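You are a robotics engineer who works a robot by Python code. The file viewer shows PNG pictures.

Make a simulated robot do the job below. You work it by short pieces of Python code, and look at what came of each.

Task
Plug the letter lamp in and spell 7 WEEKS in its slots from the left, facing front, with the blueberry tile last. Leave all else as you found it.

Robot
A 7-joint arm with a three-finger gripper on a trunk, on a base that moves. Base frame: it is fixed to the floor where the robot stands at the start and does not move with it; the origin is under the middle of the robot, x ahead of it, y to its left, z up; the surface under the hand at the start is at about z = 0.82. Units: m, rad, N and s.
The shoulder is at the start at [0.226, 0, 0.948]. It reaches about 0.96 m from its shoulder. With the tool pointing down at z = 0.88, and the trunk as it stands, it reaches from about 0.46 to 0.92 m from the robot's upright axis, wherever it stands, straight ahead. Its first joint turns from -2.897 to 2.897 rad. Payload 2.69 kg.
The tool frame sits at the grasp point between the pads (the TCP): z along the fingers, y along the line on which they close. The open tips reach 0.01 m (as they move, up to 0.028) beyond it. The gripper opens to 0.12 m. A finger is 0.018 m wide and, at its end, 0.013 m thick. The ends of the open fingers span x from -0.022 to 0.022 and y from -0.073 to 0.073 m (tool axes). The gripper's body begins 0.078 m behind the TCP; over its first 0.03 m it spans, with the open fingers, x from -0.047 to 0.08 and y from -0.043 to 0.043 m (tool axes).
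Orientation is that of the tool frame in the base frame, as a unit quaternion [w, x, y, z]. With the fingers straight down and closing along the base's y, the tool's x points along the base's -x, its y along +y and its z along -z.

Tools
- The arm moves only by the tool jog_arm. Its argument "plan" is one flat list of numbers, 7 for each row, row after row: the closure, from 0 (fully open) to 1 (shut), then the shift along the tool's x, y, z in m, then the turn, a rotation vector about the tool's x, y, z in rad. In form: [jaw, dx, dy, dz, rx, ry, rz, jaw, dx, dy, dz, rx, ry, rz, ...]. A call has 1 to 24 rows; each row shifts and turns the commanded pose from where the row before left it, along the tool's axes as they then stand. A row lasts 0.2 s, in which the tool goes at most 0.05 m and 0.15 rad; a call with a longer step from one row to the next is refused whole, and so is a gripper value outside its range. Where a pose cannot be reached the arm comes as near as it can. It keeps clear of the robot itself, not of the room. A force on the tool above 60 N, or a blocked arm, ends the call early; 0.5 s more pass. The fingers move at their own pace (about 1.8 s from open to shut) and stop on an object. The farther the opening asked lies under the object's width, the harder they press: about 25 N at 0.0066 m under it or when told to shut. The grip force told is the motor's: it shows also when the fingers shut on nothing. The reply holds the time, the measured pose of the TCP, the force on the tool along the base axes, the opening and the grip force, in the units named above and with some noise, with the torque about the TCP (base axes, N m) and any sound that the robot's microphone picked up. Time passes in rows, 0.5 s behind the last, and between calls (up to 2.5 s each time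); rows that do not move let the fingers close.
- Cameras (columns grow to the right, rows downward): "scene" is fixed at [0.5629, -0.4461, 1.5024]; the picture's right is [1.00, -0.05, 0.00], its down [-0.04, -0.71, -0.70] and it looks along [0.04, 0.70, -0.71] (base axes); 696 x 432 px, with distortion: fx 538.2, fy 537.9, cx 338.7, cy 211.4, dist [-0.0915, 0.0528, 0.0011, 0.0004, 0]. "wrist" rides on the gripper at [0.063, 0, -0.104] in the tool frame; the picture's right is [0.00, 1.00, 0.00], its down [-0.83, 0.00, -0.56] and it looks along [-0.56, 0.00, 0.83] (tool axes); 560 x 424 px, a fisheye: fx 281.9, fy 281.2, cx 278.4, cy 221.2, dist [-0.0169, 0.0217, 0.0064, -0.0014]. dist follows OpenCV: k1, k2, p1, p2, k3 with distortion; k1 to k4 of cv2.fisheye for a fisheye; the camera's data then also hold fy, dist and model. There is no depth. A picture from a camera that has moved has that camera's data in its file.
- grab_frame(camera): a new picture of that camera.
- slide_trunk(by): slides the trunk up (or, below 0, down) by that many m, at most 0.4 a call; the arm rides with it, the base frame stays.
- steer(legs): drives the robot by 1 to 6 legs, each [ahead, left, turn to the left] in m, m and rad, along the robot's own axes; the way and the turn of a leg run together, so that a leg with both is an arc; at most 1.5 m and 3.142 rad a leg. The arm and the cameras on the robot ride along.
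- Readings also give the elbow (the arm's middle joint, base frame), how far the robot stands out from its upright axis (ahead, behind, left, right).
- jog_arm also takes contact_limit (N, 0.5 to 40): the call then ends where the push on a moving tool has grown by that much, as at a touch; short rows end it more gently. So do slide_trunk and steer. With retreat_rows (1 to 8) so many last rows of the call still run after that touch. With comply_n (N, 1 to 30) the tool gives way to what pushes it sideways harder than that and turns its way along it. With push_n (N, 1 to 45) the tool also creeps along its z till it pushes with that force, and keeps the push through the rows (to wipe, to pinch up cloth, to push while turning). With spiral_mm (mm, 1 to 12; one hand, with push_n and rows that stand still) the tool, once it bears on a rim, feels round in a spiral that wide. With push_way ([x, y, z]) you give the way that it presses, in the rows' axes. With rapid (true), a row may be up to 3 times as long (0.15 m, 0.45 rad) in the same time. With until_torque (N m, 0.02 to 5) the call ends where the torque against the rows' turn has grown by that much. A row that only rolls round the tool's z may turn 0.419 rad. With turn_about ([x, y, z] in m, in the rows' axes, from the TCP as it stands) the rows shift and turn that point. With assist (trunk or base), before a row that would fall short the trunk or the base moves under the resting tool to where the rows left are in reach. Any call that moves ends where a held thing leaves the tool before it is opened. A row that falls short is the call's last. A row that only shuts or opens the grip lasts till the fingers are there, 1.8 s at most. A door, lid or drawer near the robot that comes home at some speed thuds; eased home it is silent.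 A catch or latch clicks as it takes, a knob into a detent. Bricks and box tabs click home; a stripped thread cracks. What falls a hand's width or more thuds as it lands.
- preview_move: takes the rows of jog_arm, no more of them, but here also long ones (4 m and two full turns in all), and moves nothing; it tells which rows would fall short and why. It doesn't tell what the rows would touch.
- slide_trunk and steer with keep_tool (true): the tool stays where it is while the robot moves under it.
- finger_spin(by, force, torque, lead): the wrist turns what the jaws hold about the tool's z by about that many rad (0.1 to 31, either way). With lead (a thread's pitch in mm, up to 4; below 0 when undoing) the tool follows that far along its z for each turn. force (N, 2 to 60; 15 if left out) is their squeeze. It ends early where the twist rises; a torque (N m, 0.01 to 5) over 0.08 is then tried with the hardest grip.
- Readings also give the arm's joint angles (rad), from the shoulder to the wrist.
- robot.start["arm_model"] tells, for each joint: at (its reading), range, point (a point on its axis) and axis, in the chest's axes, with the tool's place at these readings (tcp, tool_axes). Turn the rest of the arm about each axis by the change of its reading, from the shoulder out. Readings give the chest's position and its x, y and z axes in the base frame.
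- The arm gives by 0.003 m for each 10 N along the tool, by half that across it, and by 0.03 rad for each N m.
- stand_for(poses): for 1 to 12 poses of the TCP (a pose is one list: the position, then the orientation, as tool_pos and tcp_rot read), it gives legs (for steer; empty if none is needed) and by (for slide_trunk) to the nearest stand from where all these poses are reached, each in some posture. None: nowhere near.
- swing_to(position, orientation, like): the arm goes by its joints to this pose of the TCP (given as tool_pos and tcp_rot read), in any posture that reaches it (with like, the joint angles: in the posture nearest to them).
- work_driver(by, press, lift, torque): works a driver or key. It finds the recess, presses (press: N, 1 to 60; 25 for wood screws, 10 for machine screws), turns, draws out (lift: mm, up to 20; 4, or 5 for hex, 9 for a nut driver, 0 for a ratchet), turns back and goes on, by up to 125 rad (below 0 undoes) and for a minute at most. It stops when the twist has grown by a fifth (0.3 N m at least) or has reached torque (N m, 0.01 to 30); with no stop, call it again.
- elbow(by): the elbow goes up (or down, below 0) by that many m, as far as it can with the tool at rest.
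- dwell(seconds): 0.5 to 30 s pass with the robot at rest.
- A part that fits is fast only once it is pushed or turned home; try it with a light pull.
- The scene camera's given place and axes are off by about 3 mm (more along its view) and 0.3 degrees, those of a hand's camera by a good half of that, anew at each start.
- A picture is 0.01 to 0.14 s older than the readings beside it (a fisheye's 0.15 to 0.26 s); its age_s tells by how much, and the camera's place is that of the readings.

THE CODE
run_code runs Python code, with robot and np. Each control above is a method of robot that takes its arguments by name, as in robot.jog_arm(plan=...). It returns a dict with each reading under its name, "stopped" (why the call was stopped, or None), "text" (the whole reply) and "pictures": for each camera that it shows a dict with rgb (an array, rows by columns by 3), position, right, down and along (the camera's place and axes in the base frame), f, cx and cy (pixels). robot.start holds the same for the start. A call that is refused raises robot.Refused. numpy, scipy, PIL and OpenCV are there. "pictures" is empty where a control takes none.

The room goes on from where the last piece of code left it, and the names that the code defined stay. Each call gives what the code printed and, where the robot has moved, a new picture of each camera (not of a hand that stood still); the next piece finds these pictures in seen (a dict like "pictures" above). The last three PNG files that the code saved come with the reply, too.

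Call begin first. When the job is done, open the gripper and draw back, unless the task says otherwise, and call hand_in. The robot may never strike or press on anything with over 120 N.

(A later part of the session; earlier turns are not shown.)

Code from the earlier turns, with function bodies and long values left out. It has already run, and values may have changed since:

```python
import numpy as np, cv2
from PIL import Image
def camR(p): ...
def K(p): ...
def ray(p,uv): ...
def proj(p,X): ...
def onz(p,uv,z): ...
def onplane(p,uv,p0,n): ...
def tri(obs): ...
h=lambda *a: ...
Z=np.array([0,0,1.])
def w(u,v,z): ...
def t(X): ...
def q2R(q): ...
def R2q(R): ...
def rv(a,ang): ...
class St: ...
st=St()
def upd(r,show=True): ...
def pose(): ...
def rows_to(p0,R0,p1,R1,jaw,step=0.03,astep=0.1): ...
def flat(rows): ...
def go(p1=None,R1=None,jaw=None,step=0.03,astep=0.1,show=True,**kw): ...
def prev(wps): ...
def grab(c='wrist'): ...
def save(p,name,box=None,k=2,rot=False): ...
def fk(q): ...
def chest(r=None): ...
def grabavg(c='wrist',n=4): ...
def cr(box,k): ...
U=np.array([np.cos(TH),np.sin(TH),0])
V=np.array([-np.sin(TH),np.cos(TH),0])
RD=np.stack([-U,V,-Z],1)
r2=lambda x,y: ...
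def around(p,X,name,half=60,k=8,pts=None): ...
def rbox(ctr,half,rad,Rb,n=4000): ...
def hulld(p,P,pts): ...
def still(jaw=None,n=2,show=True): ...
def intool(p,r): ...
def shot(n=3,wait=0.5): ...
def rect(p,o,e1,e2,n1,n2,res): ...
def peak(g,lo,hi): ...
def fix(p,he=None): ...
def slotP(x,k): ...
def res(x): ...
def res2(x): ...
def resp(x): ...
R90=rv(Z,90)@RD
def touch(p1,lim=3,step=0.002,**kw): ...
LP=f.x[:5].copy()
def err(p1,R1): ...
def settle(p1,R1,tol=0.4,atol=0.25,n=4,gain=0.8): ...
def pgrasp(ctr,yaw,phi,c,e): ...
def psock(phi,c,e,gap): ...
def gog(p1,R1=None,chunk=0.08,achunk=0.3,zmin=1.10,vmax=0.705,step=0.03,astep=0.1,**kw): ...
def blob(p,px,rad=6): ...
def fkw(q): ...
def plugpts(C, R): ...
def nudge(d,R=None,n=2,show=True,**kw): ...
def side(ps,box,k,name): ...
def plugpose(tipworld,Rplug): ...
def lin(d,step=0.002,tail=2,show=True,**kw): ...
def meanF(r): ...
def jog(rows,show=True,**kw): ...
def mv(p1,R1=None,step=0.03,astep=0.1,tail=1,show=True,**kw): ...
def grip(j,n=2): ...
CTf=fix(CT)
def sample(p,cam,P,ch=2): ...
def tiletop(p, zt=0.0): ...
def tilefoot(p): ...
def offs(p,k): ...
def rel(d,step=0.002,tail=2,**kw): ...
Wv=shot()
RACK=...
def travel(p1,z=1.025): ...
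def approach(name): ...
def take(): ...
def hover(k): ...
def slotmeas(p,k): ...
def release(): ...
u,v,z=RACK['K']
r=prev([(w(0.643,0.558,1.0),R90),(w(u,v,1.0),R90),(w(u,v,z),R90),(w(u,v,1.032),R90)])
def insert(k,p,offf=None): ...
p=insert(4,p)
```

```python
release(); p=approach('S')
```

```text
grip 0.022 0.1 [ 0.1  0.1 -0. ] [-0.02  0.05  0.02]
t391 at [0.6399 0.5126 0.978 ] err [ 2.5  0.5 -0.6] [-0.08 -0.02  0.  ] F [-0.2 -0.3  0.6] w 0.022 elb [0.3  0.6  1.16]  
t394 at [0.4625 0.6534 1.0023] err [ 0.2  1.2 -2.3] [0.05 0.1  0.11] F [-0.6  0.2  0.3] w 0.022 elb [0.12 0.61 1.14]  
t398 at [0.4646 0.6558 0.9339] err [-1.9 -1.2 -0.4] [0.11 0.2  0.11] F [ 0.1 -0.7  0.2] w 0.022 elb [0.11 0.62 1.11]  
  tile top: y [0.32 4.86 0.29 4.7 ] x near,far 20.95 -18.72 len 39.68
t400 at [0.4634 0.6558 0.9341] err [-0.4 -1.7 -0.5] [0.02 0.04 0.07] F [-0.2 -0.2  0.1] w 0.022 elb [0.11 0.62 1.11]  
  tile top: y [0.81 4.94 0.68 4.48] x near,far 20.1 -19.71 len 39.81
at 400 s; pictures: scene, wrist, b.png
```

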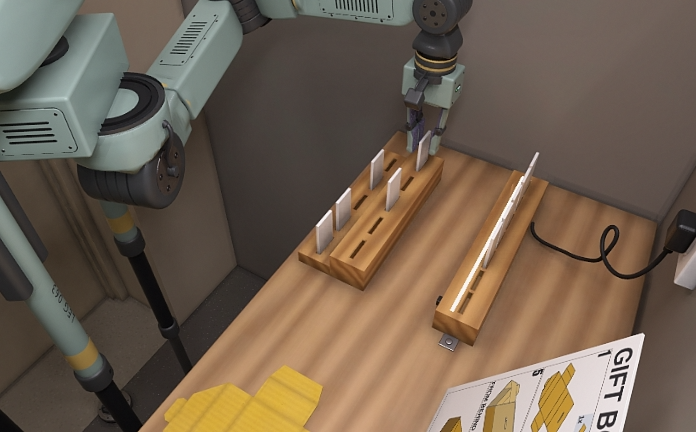

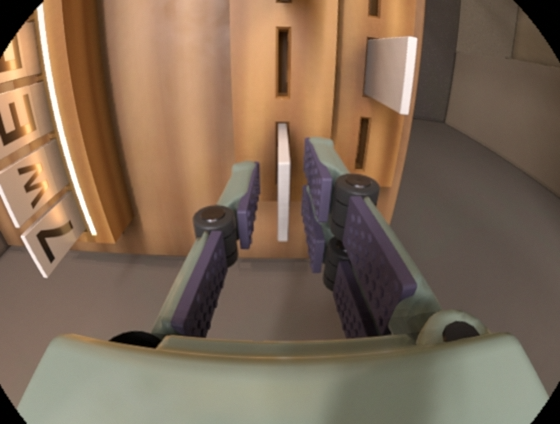

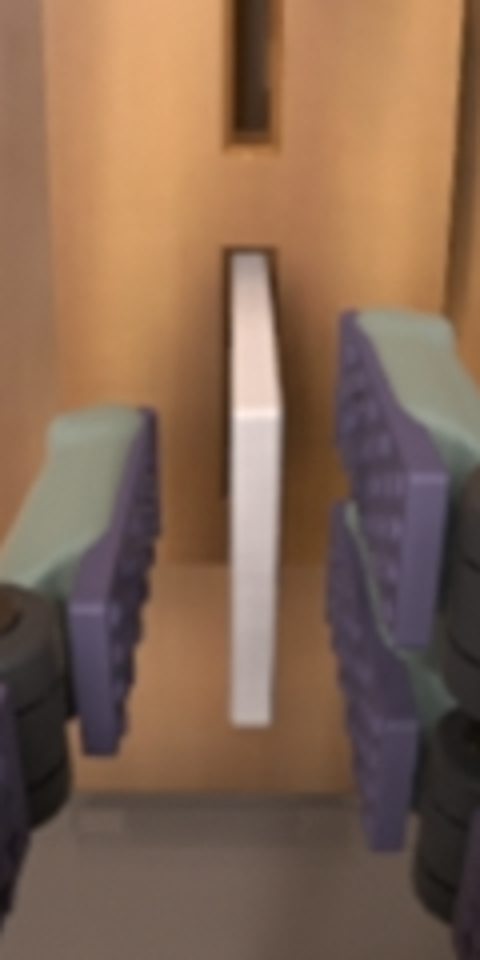

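```python
take(); p5=hover(5); p=insert(5,p5)
```

```text
grip 0.01 0.1 [-0.1 -0.3  0.1] [0.01 0.01 0.  ]
  grip 0.005 23.9 [-0.1 -0.2  0. ] [0.02 0.   0.03]
t404 at [0.4628 0.6555 0.9633] err [ 0.5 -0.2 -2.4] [0.01 0.01 0.03] F [-0.2 -0.4  0.2] w 0.005 elb [0.11 0.62 1.13]  
t408 at [0.6456 0.4633 1.0315] err [-2.3  1.7  0.5] [-0.31 -0.1  -0.15] F [-0.3  1.3 -0.1] w 0.005 elb [0.31 0.58 1.19]  
t412 at [0.6422 0.4662 0.9549] err [ 0.2 -1.1 -0.9] [-0.31 -0.1   0.05] F [ 0.3  0.2 -0.5] w 0.005 elb [0.31 0.59 1.16]  
  tile [-0.38  0.21  4.98] slot [ 1.13 -0.08  8.39 11.51] yaw 0 guess [ 1.65 -1.25] -> move uv [ 0.29 -1.51] z 0.955
t414 at [0.6428 0.464  0.9484] err [-0.2 -0.  -0.9] [-0.22 -0.07  0.04] F [-0.1 -0.  -0.1] w 0.005 elb [0.3  0.6  1.15]  
  tile [-0.34  0.14  4.98] slot [-0.64 -0.31  8.29 11.59] yaw 0 guess [-1.28 -1.93] -> move uv [0.46 0.3 ] z 0.9478
t417 at [0.6415 0.4636 0.9376] err [1.3 0.6 1.1] [-0.1  -0.2   0.03] F [ 1.   0.1 -0.2] w 0.005 elb [0.31 0.59 1.15]  
t420 at [0.6418 0.4639 0.9312] err [ 0.7  0.1 -8.8] [ 0.18 -0.15 -0.08] F [ 0.7 -0.5  0.6] w 0.005 elb [0.31 0.6  1.15] STOP stopped in row 13: the force on the tool changed by as much as was ask 
t421 at [0.6417 0.4638 0.9311] err [ 0.1  0.1 -1.9] [0. 0. 0.] F [0.1 0.8 4.6] w 0.005 elb [0.31 0.6  1.15]  
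t422 at [0.6429 0.4652 0.9304] err [-1.1 -1.4  0.6] [0. 0. 0.] F [-0.3 -0.2  0.5] w 0.005 elb [0.31 0.6  1.15]
at 423 s; pictures: scene, wrist, b.png
```

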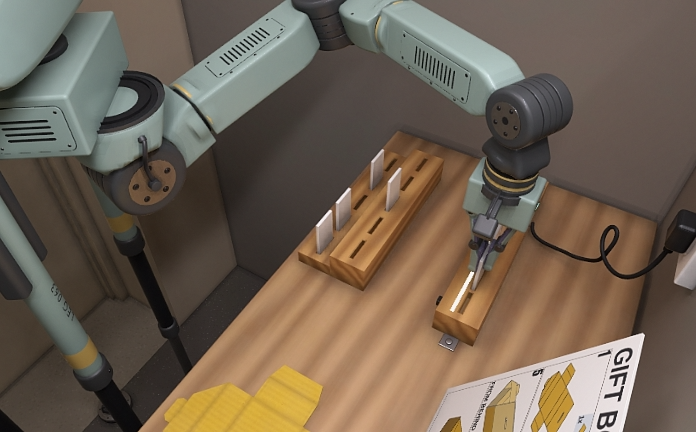

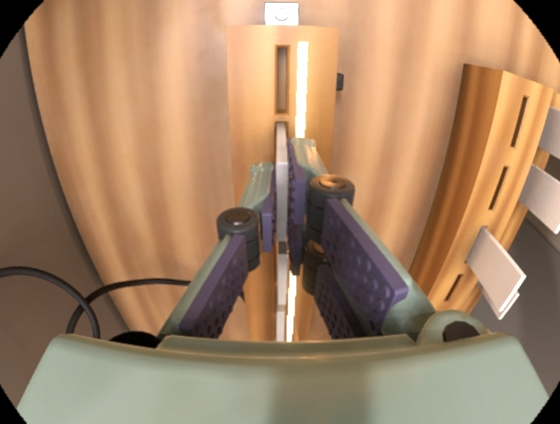

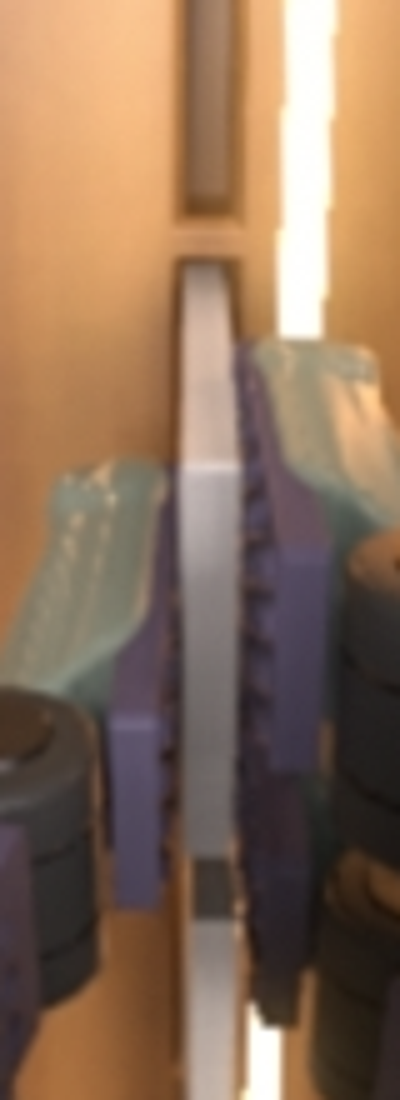

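```python
release(); p=approach('B')
def own(p,k):
    zl=p['tp'][2]-0.8648; g0=p['tR'].T@(slotP(LP,k)-p['tp'])
    ys=g0[1]+np.arange(0.003,0.019,0.0001)
    pb=np.mean([sample(p,CTf,np.c_[np.full(len(ys),g0[0]+x),ys,np.full(len(ys),zl)],2) for x in np.linspace(0.008,0.018,15)],0)
    wt=np.clip(pb-0.5*(pb.max()+np.percentile(pb,30)),0,None); yl=(wt*ys).sum()/wt.sum(); yc=yl-0.0115
    xs=g0[0]+np.arange(0.016,0.0275,0.0001)
    pr=np.mean([sample(p,CTf,np.c_[xs,np.full(len(xs),yc+dy),np.full(len(xs),zl)],0) for dy in np.linspace(-0.0012,0.0012,5)],0)
    i0=np.argmin(pr[:80]); hi=pr[i0:i0+40].max(); th=hi-0.35*(hi-pr[i0]); i=i0
    while pr[i]<th: i+=1
    return xs[0]+(i-(pr[i]-th)/(pr[i]-pr[i-1]))*0.0001,yc,hi-pr[i0],g0
for pp_,k in [(p5,5),(Wv,0)]:
    o=own(pp_,k); m=slotmeas(pp_,k); print((o[0]-m[0])*1000,(o[1]-m[1])*1000,o[2])
```

```text
grip 0.0221 0.1 [ 0.  -0.1 -0.1] [-0.   -0.01  0.03]
t426 at [0.6418 0.4645 0.9807] err [ 0.5  0.1 -0. ] [ 0.1  -0.05 -0.  ] F [ 1.  -1.5 -1.1] w 0.0221 elb [0.31 0.59 1.17]  
t430 at [0.4044 0.4797 0.9969] err [-1.9  1.5  3.1] [-0.1   0.05 -0.05] F [0.4 0.9 0. ] w 0.0221 elb [0.07 0.6  1.15]  
t434 at [0.4036 0.4816 0.9038] err [-1.1 -0.4  2.4] [-0.15 -0.05 -0.05] F [ 0.2 -0.7  0.3] w 0.0221 elb [0.07 0.61 1.11]  
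  tile top: y [0.31 4.82 0.23 4.69] x near,far 19.9 -19.31 len 39.2
20.68077813985868 -0.1471345714312948 65.95536888764363
21.119836442884 -0.3292971739952081 128.22008562980216
at 434 s; pictures: scene, wrist, b.png
```

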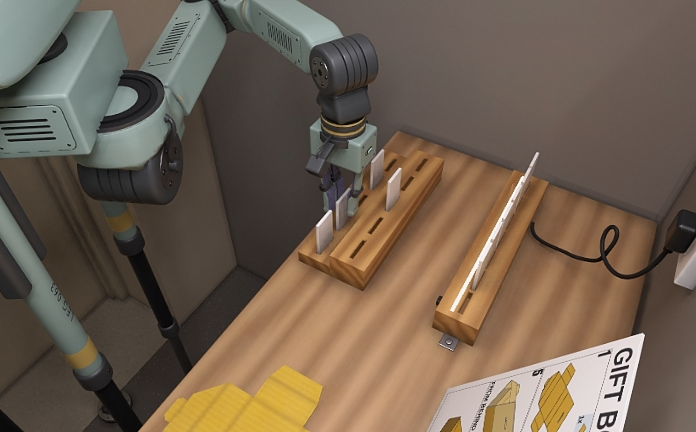

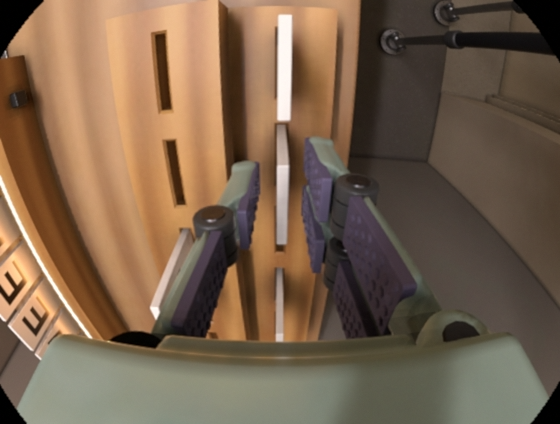

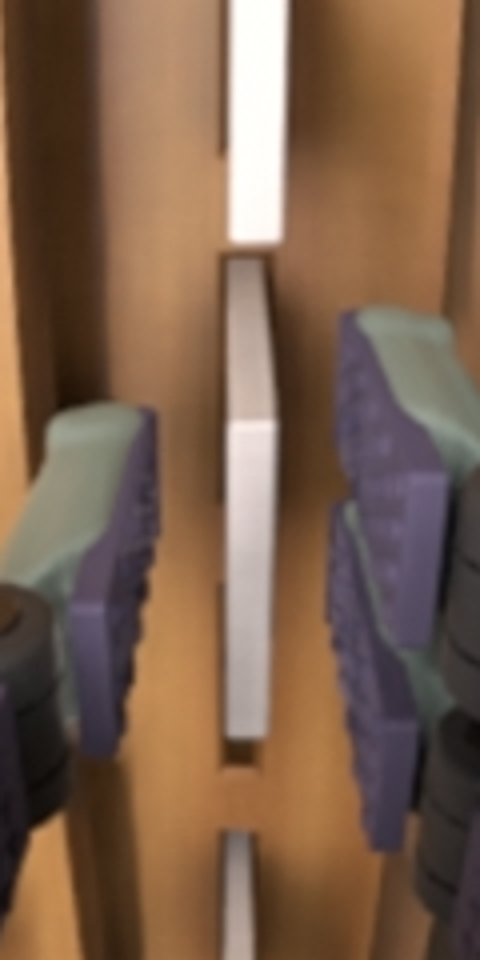

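```python
def offs6(p,k):
    tx,ty,tw=tilefoot(p); xe,yc,con,g0=own(p,k); sx_=xe-0.0209; sy=yc+0.0002
    d=p['tR']@np.array([sx_-tx,sy-ty,0]); d[2]=0
    print('  tile',np.round(np.array([tx,ty,tw])*1000,2),'slot',round(sx_*1000,2),round(sy*1000,2),'contrast',round(con),'guess',np.round(g0[:2]*1000,2),'-> move uv',np.round(t(d)[:2]*1000,2),'z',round(p['tp'][2],4))
    return d
take(); rel(0.045*Z,step=0.008,tail=0); p=hover(6); d=offs6(p,6); save(p,'b.png',box=(240,70,320,190),k=8)
```

```text
grip 0.0101 0.0 [-0.1 -0.2 -0.2] [-0.03 -0.02  0.  ]
  grip 0.0051 23.8 [ 0.3 -0.2  0.3] [-0.02 -0.   -0.01]
t438 at [0.4019 0.4789 0.9325] err [ 1.3  2.6 -0.8] [-0.05 -0.02 -0.02] F [-0.  -0.2 -0.3] w 0.0051 elb [0.07 0.61 1.12]  
t440 at [0.4017 0.4806 0.9767] err [1.1 0.  0.3] [-0.04 -0.01 -0.01] F [-0.9 -0.3  0.9] w 0.0051 elb [0.07 0.6  1.14]  
t444 at [0.6436 0.4197 1.0316] err [-0.4 -1.2  0.4] [ 0.21  0.15 -0.05] F [0.  0.9 0.8] w 0.0051 elb [0.32 0.57 1.19]  
t448 at [0.6409 0.4172 0.9536] err [1.2 1.3 0.4] [ 0.31  0.1  -0.05] F [-0.3 -0.  -0.7] w 0.0051 elb [0.32 0.59 1.16]  
  tile [-0.89 -0.12  4.66] slot -0.41 -0.53 contrast 111 guess [-1.91 -2.01] -> move uv [ 0.4  -0.48] z 0.9538
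at 448 s; pictures: scene, wrist, b.png
```

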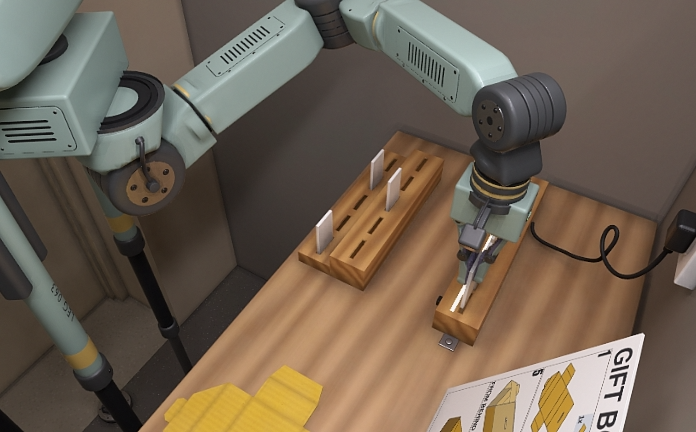

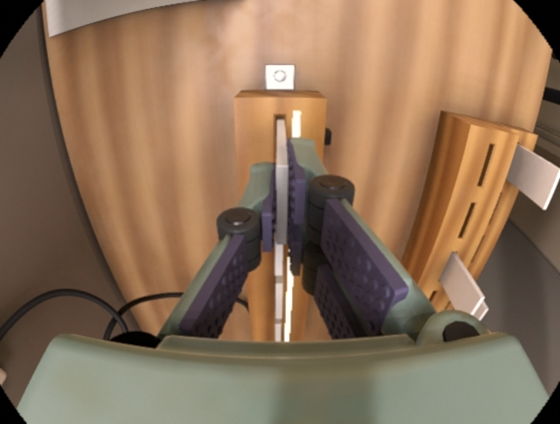

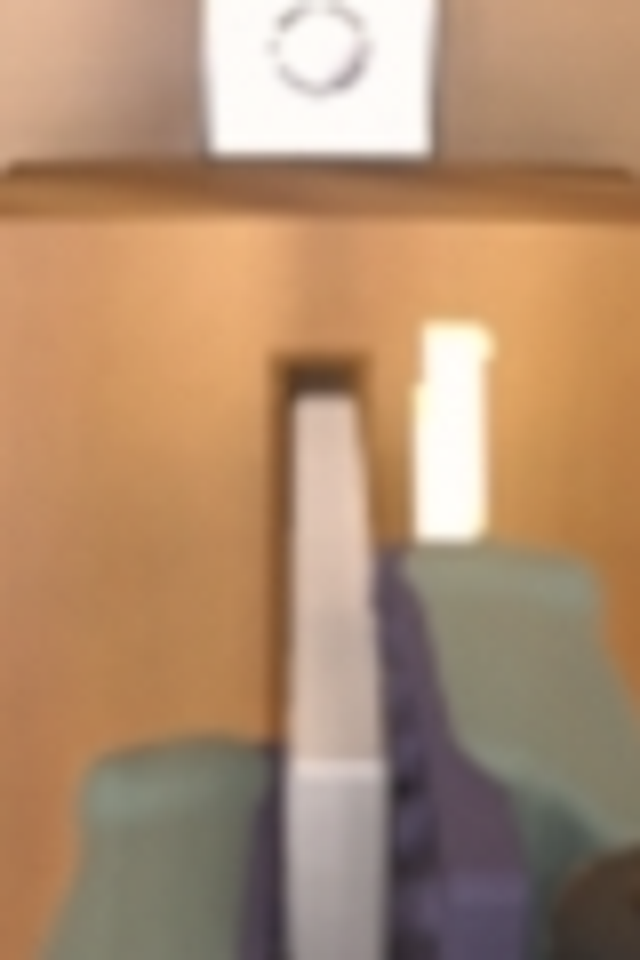

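```python
p=insert(6,p,offs6)
```

```text
tile [-0.89 -0.12  4.66] slot -0.41 -0.53 contrast 111 guess [-1.91 -2.01] -> move uv [ 0.4  -0.48] z 0.9538
t449 at [0.6405 0.4163 0.949 ] err [ 1.6  1.4 -0.7] [ 0.22  0.07 -0.03] F [-0.5 -0.1 -0.5] w 0.0051 elb [0.32 0.59 1.16]  
  tile [-1.04 -0.23  4.73] slot -1.34 -1.0 contrast 73 guess [-2.66 -2.46] -> move uv [0.77 0.3 ] z 0.9491
t450 at [0.6412 0.4167 0.9474] err [1.  0.7 1.1] [ 0.15  0.05 -0.02] F [ 0.3  0.1 -0.5] w 0.0051 elb [0.32 0.59 1.16]  
  tile [-0.86 -0.1   4.76] slot -0.81 -0.48 contrast 101 guess [-2.26 -1.88] -> move uv [ 0.38 -0.05] z 0.9474
t454 at [0.6415 0.4183 0.9406] err [ 0.6 -1.  -1.4] [ 0.11  0.03 -0.02] F [ 0.   0.1 -0.1] w 0.0051 elb [0.32 0.59 1.16]  
t457 at [0.6414 0.4174 0.9278] err [ 0.5  0.2 -4.2] [-0.18  0.03 -0.01] F [-0.2  0.6  0.9] w 0.0051 elb [0.33 0.59 1.15] STOP stopped in row 15: the force on the tool changed by as much as was ask 
t459 at [0.6423 0.417  0.927 ] err [-0.9  0.4 -1.2] [0. 0. 0.] F [-0.5  0.1  4.2] w 0.0051 elb [0.32 0.59 1.15]  
t460 at [0.6423 0.417  0.9271] err [-0.9  0.4  0.5] [0. 0. 0.] F [0.1 0.1 0.5] w 0.0051 elb [0.32 0.59 1.15]
at 460 s; pictures: scene, wrist, b.png
```

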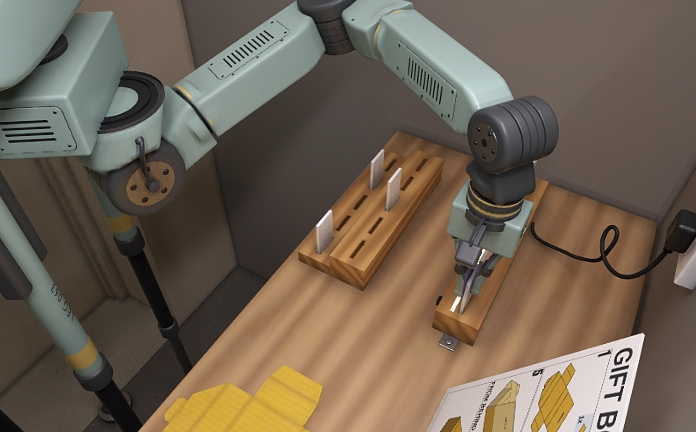

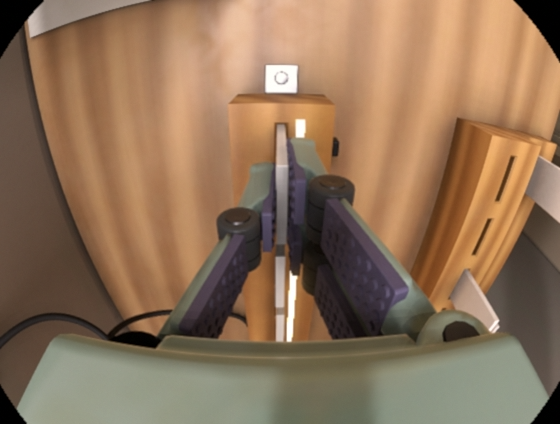

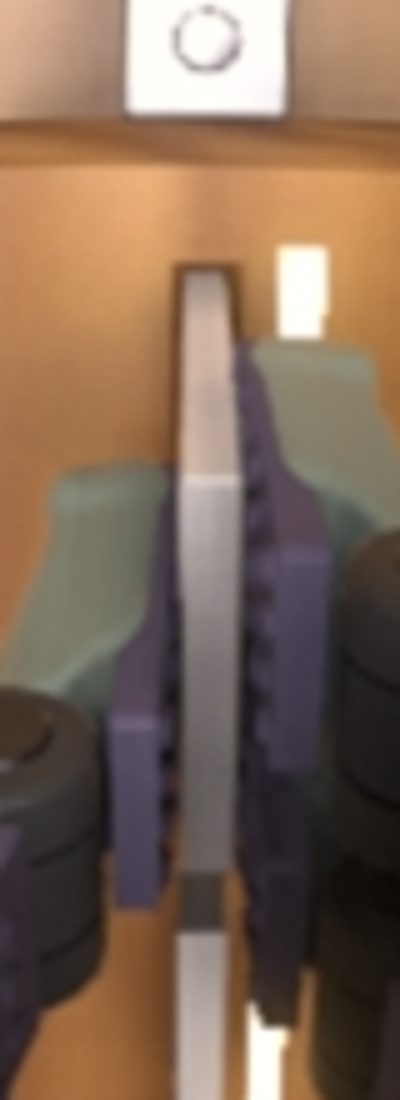

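```python
release(); mv(w(0.642,0.417,1.03),step=0.015); st.c=None
st.jaw=0.0
gog(w(0.56,0.50,1.04),rv(Z,45)@RD,zmin=1.08,achunk=0.45)
gog(w(0.55,0.545,1.01),rv(Z,8)@rv(V,-22)@RD,zmin=1.07,achunk=0.35)
Wz=shot(n=4); save(Wz,'b.png',rot=True)
im=rect(fix(Wz),w(0.641,0.74,0.945),-V,-Z,1440,520,0.00025); Image.fromarray(im).save('a.png')
```

```text
grip 0.0219 0.0 [-0.1  0.  -0.1] [-0.05  0.    0.03]
t464 at [0.6407 0.4168 0.9789] err [ 0.9  0.5 -1.5] [0. 0. 0.] F [-0.8  0.2  0.1] w 0.0219 elb [0.32 0.58 1.17]  
t465 at [0.6431 0.4174 1.0331] err [-1.1 -0.4 -3.1] [ 0.11  0.2  -0.05] F [ 0.5 -0.2  0. ] w 0.0219 elb [0.33 0.57 1.19]  
t468 uvz [0.5598 0.5004 1.0397] F [ 0.8  0.3 -0.4] Tq [0.06 0.03 0.01] w 0.1204 gf 0.0 elb [0.23 0.61 1.16] stop None
    joints allow a turn about the tool's z of: [1.047, -5.061]
  q [-0.929, 1.916, 1.175, 1.819, 1.122, 1.836, 1.927]
t471 uvz [0.5516 0.5468 1.0079] F [-0.3  0.2 -0.4] Tq [-0.   -0.01  0.01] w 0.1204 gf 0.1 elb [0.15 0.64 1.07] stop None
    joints allow a turn about the tool's z of: [0.349, -4.363]
  q [-1.152, 1.646, 1.049, 2.082, 1.429, 1.642, 2.625]
at 471 s; pictures: scene, wrist, b.png, a.png
```

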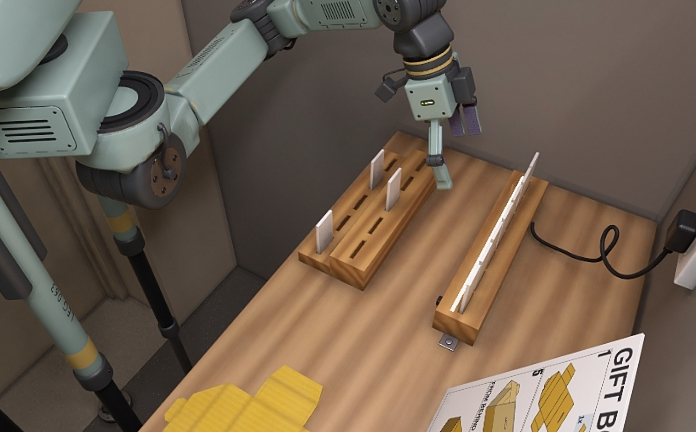

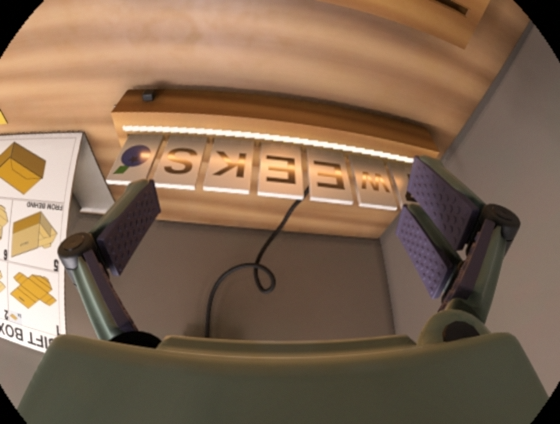

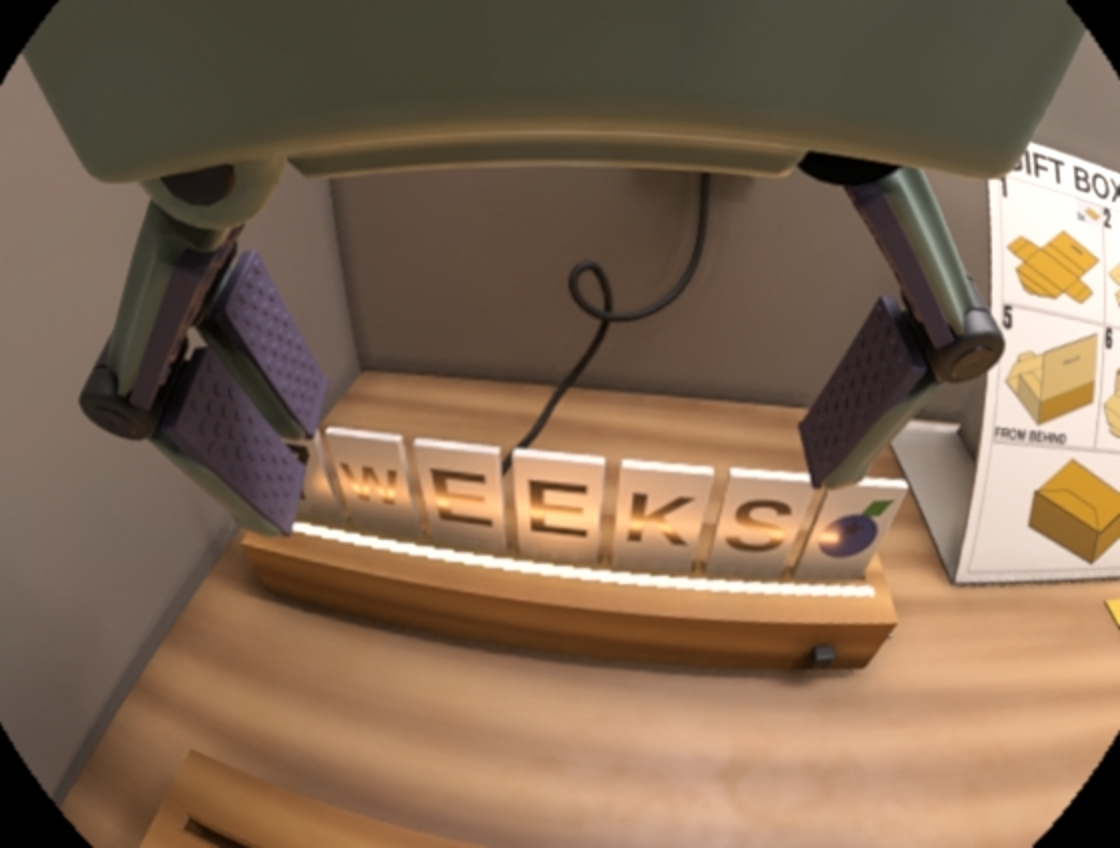

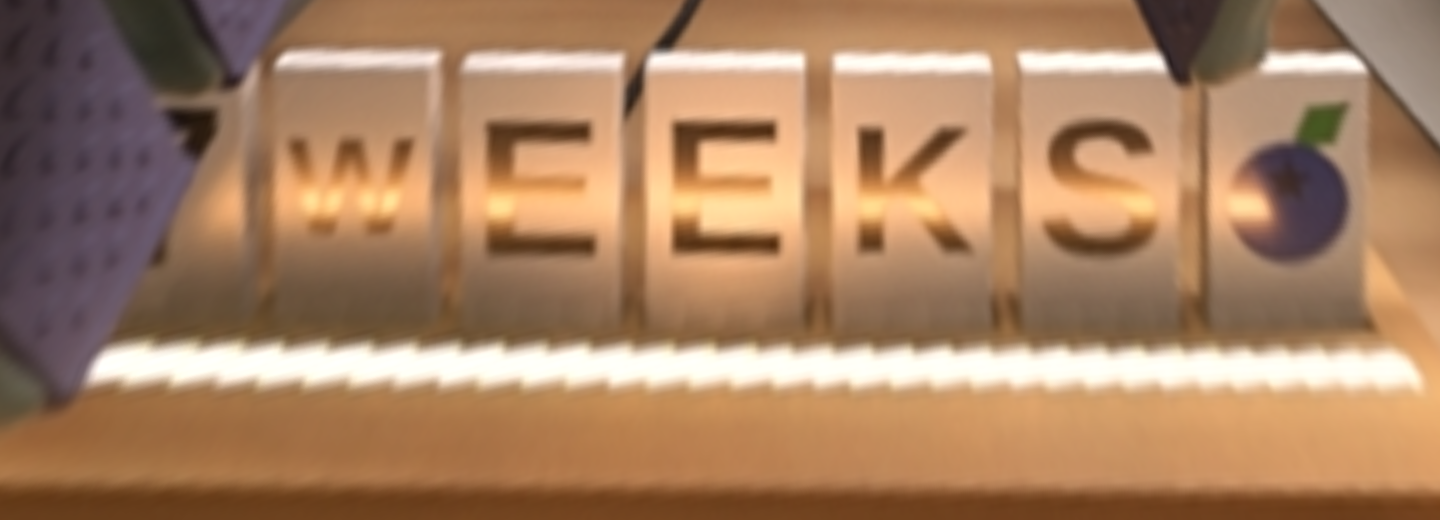

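```python
gog(w(0.50,0.53,1.07),rv(Z,18)@rv(V,-15)@RD,zmin=1.08,achunk=0.35)
Wz=shot(n=4,wait=3); save(Wz,'b.png',rot=True)
Image.fromarray(rect(fix(Wz),w(0.641,0.74,0.945),-V,-Z,1440,520,0.00025)).save('a.png')
Sz=grabavg('scene'); save(Sz,'c.png')
```

```text
t473 uvz [0.5028 0.5305 1.0708] F [-1.1  0.4  0.2] Tq [-0.02  0.03  0.03] w 0.1204 gf 0.0 elb [0.13 0.62 1.15] stop None
    joints allow a turn about the tool's z of: [0.524, -1.047]
  q [-1.215, 1.859, 0.958, 2.032, 1.183, 1.752, 2.456]
at 476 s; pictures: scene, wrist, b.png, a.png, c.png
```

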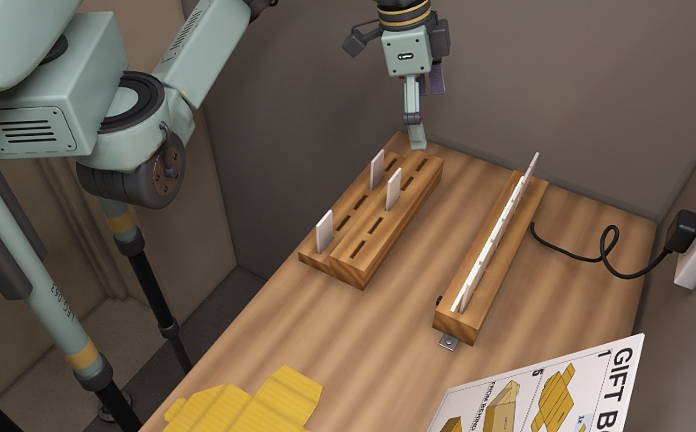

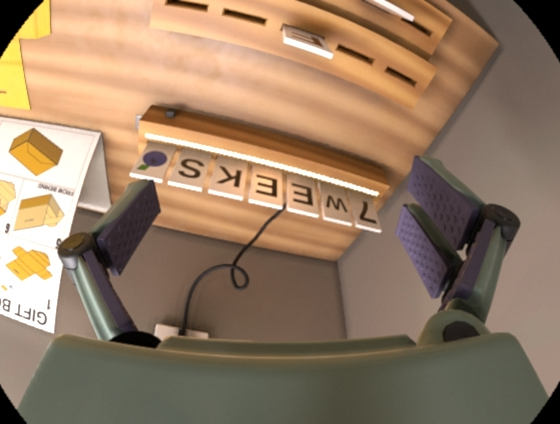

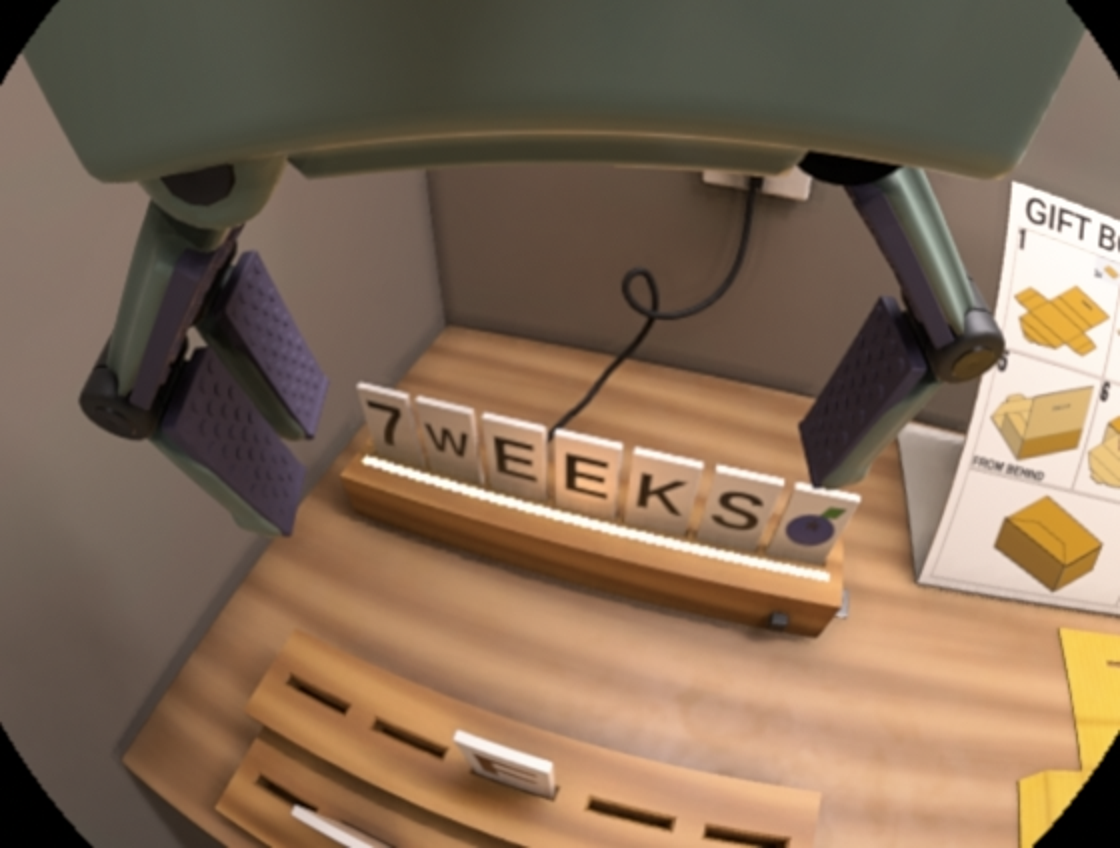

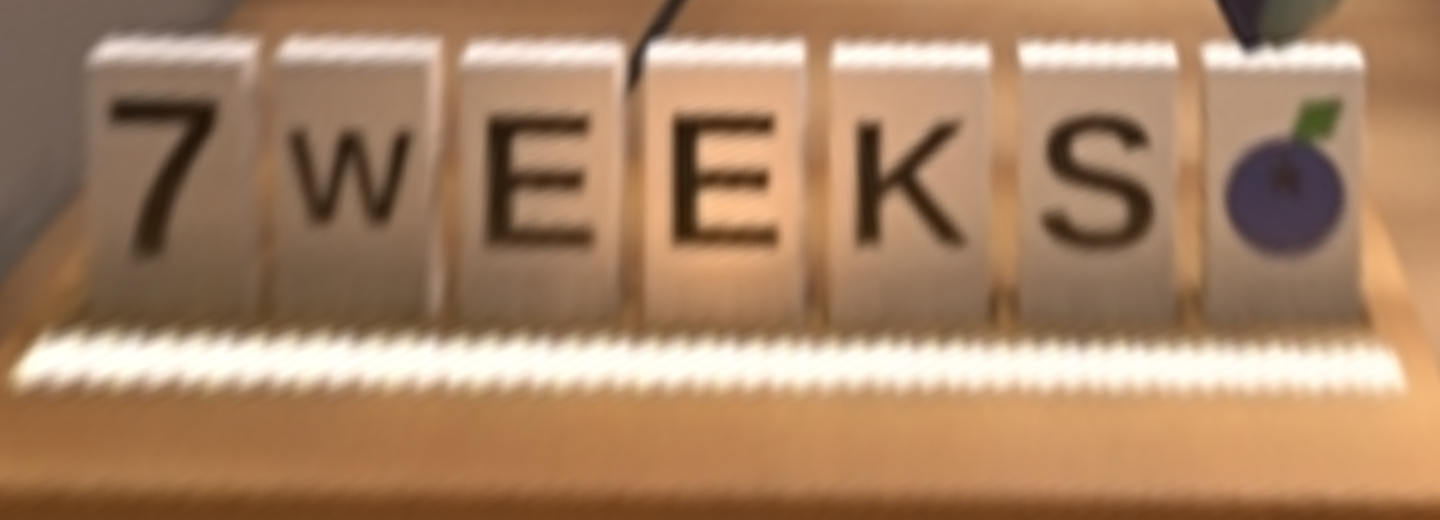

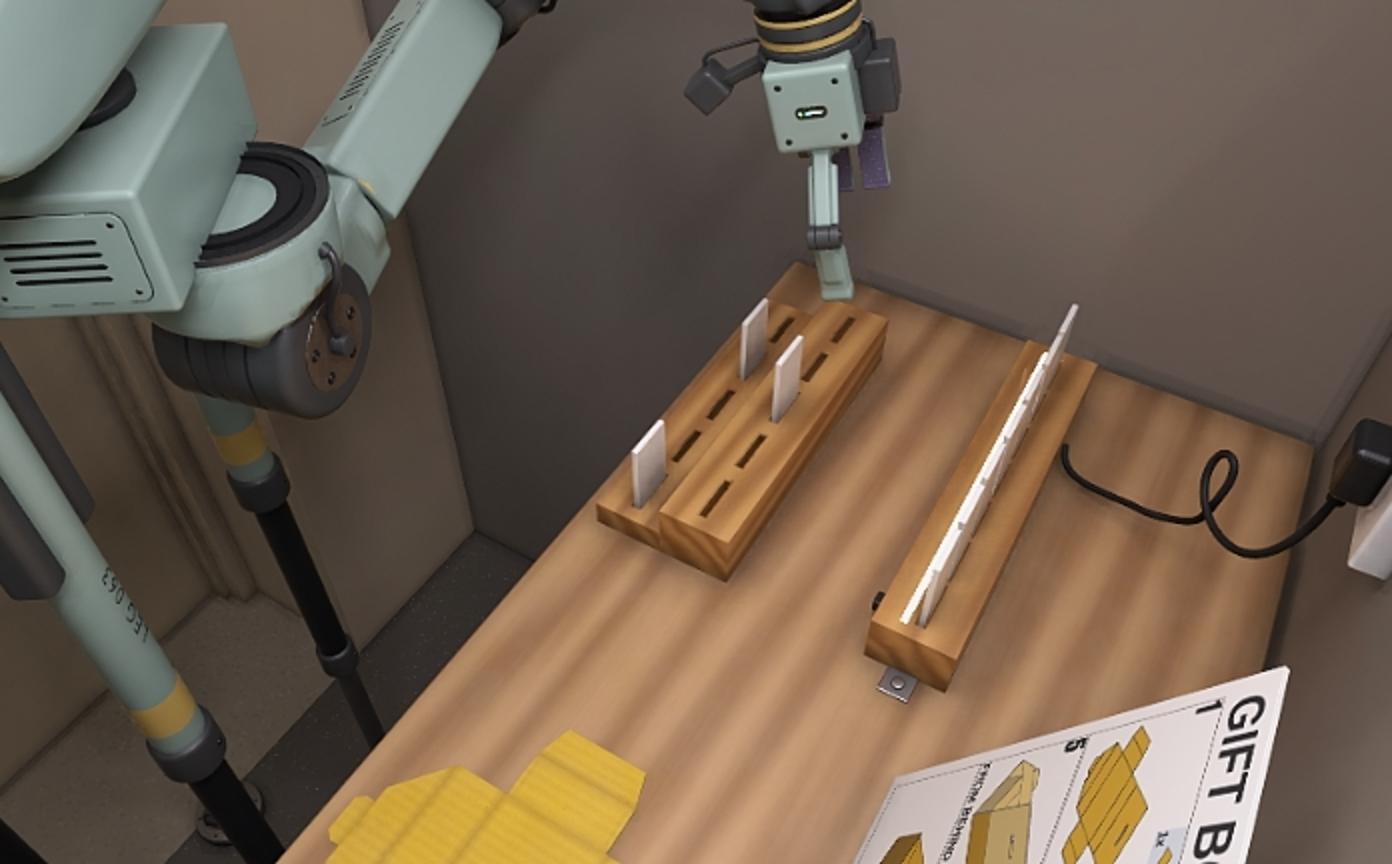

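```python
gog(w(0.50,0.33,1.11),rv(Z,25)@rv(V,-8)@RD,zmin=1.08)
```

```text
t479 uvz [0.4989 0.3283 1.1103] F [-1.1  0.1  0.1] Tq [ 0.   -0.02  0.  ] w 0.1204 gf 0.0 elb [0.25 0.58 1.23] stop None
    joints allow a turn about the tool's z of: [1.222, -4.712]
  q [-0.853, 2.084, 0.852, 2.079, 0.883, 1.805, 1.796]
at 479 s; pictures: scene, wrist
```

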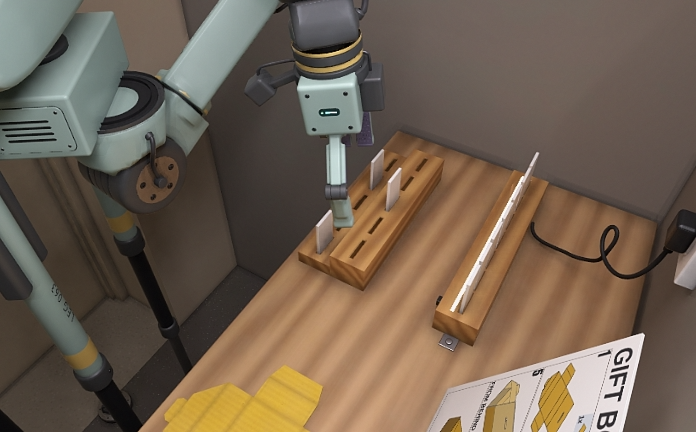

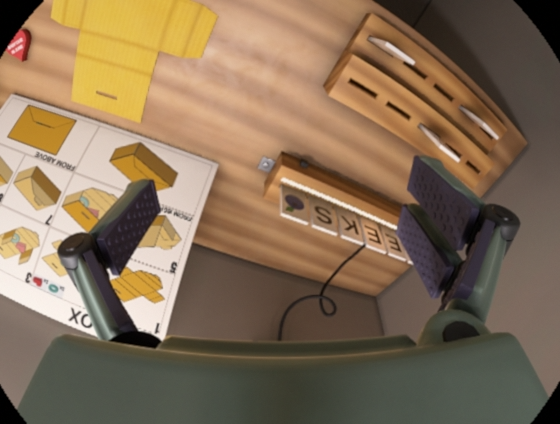

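Request:
hand_in()

```text
Handed in.
```

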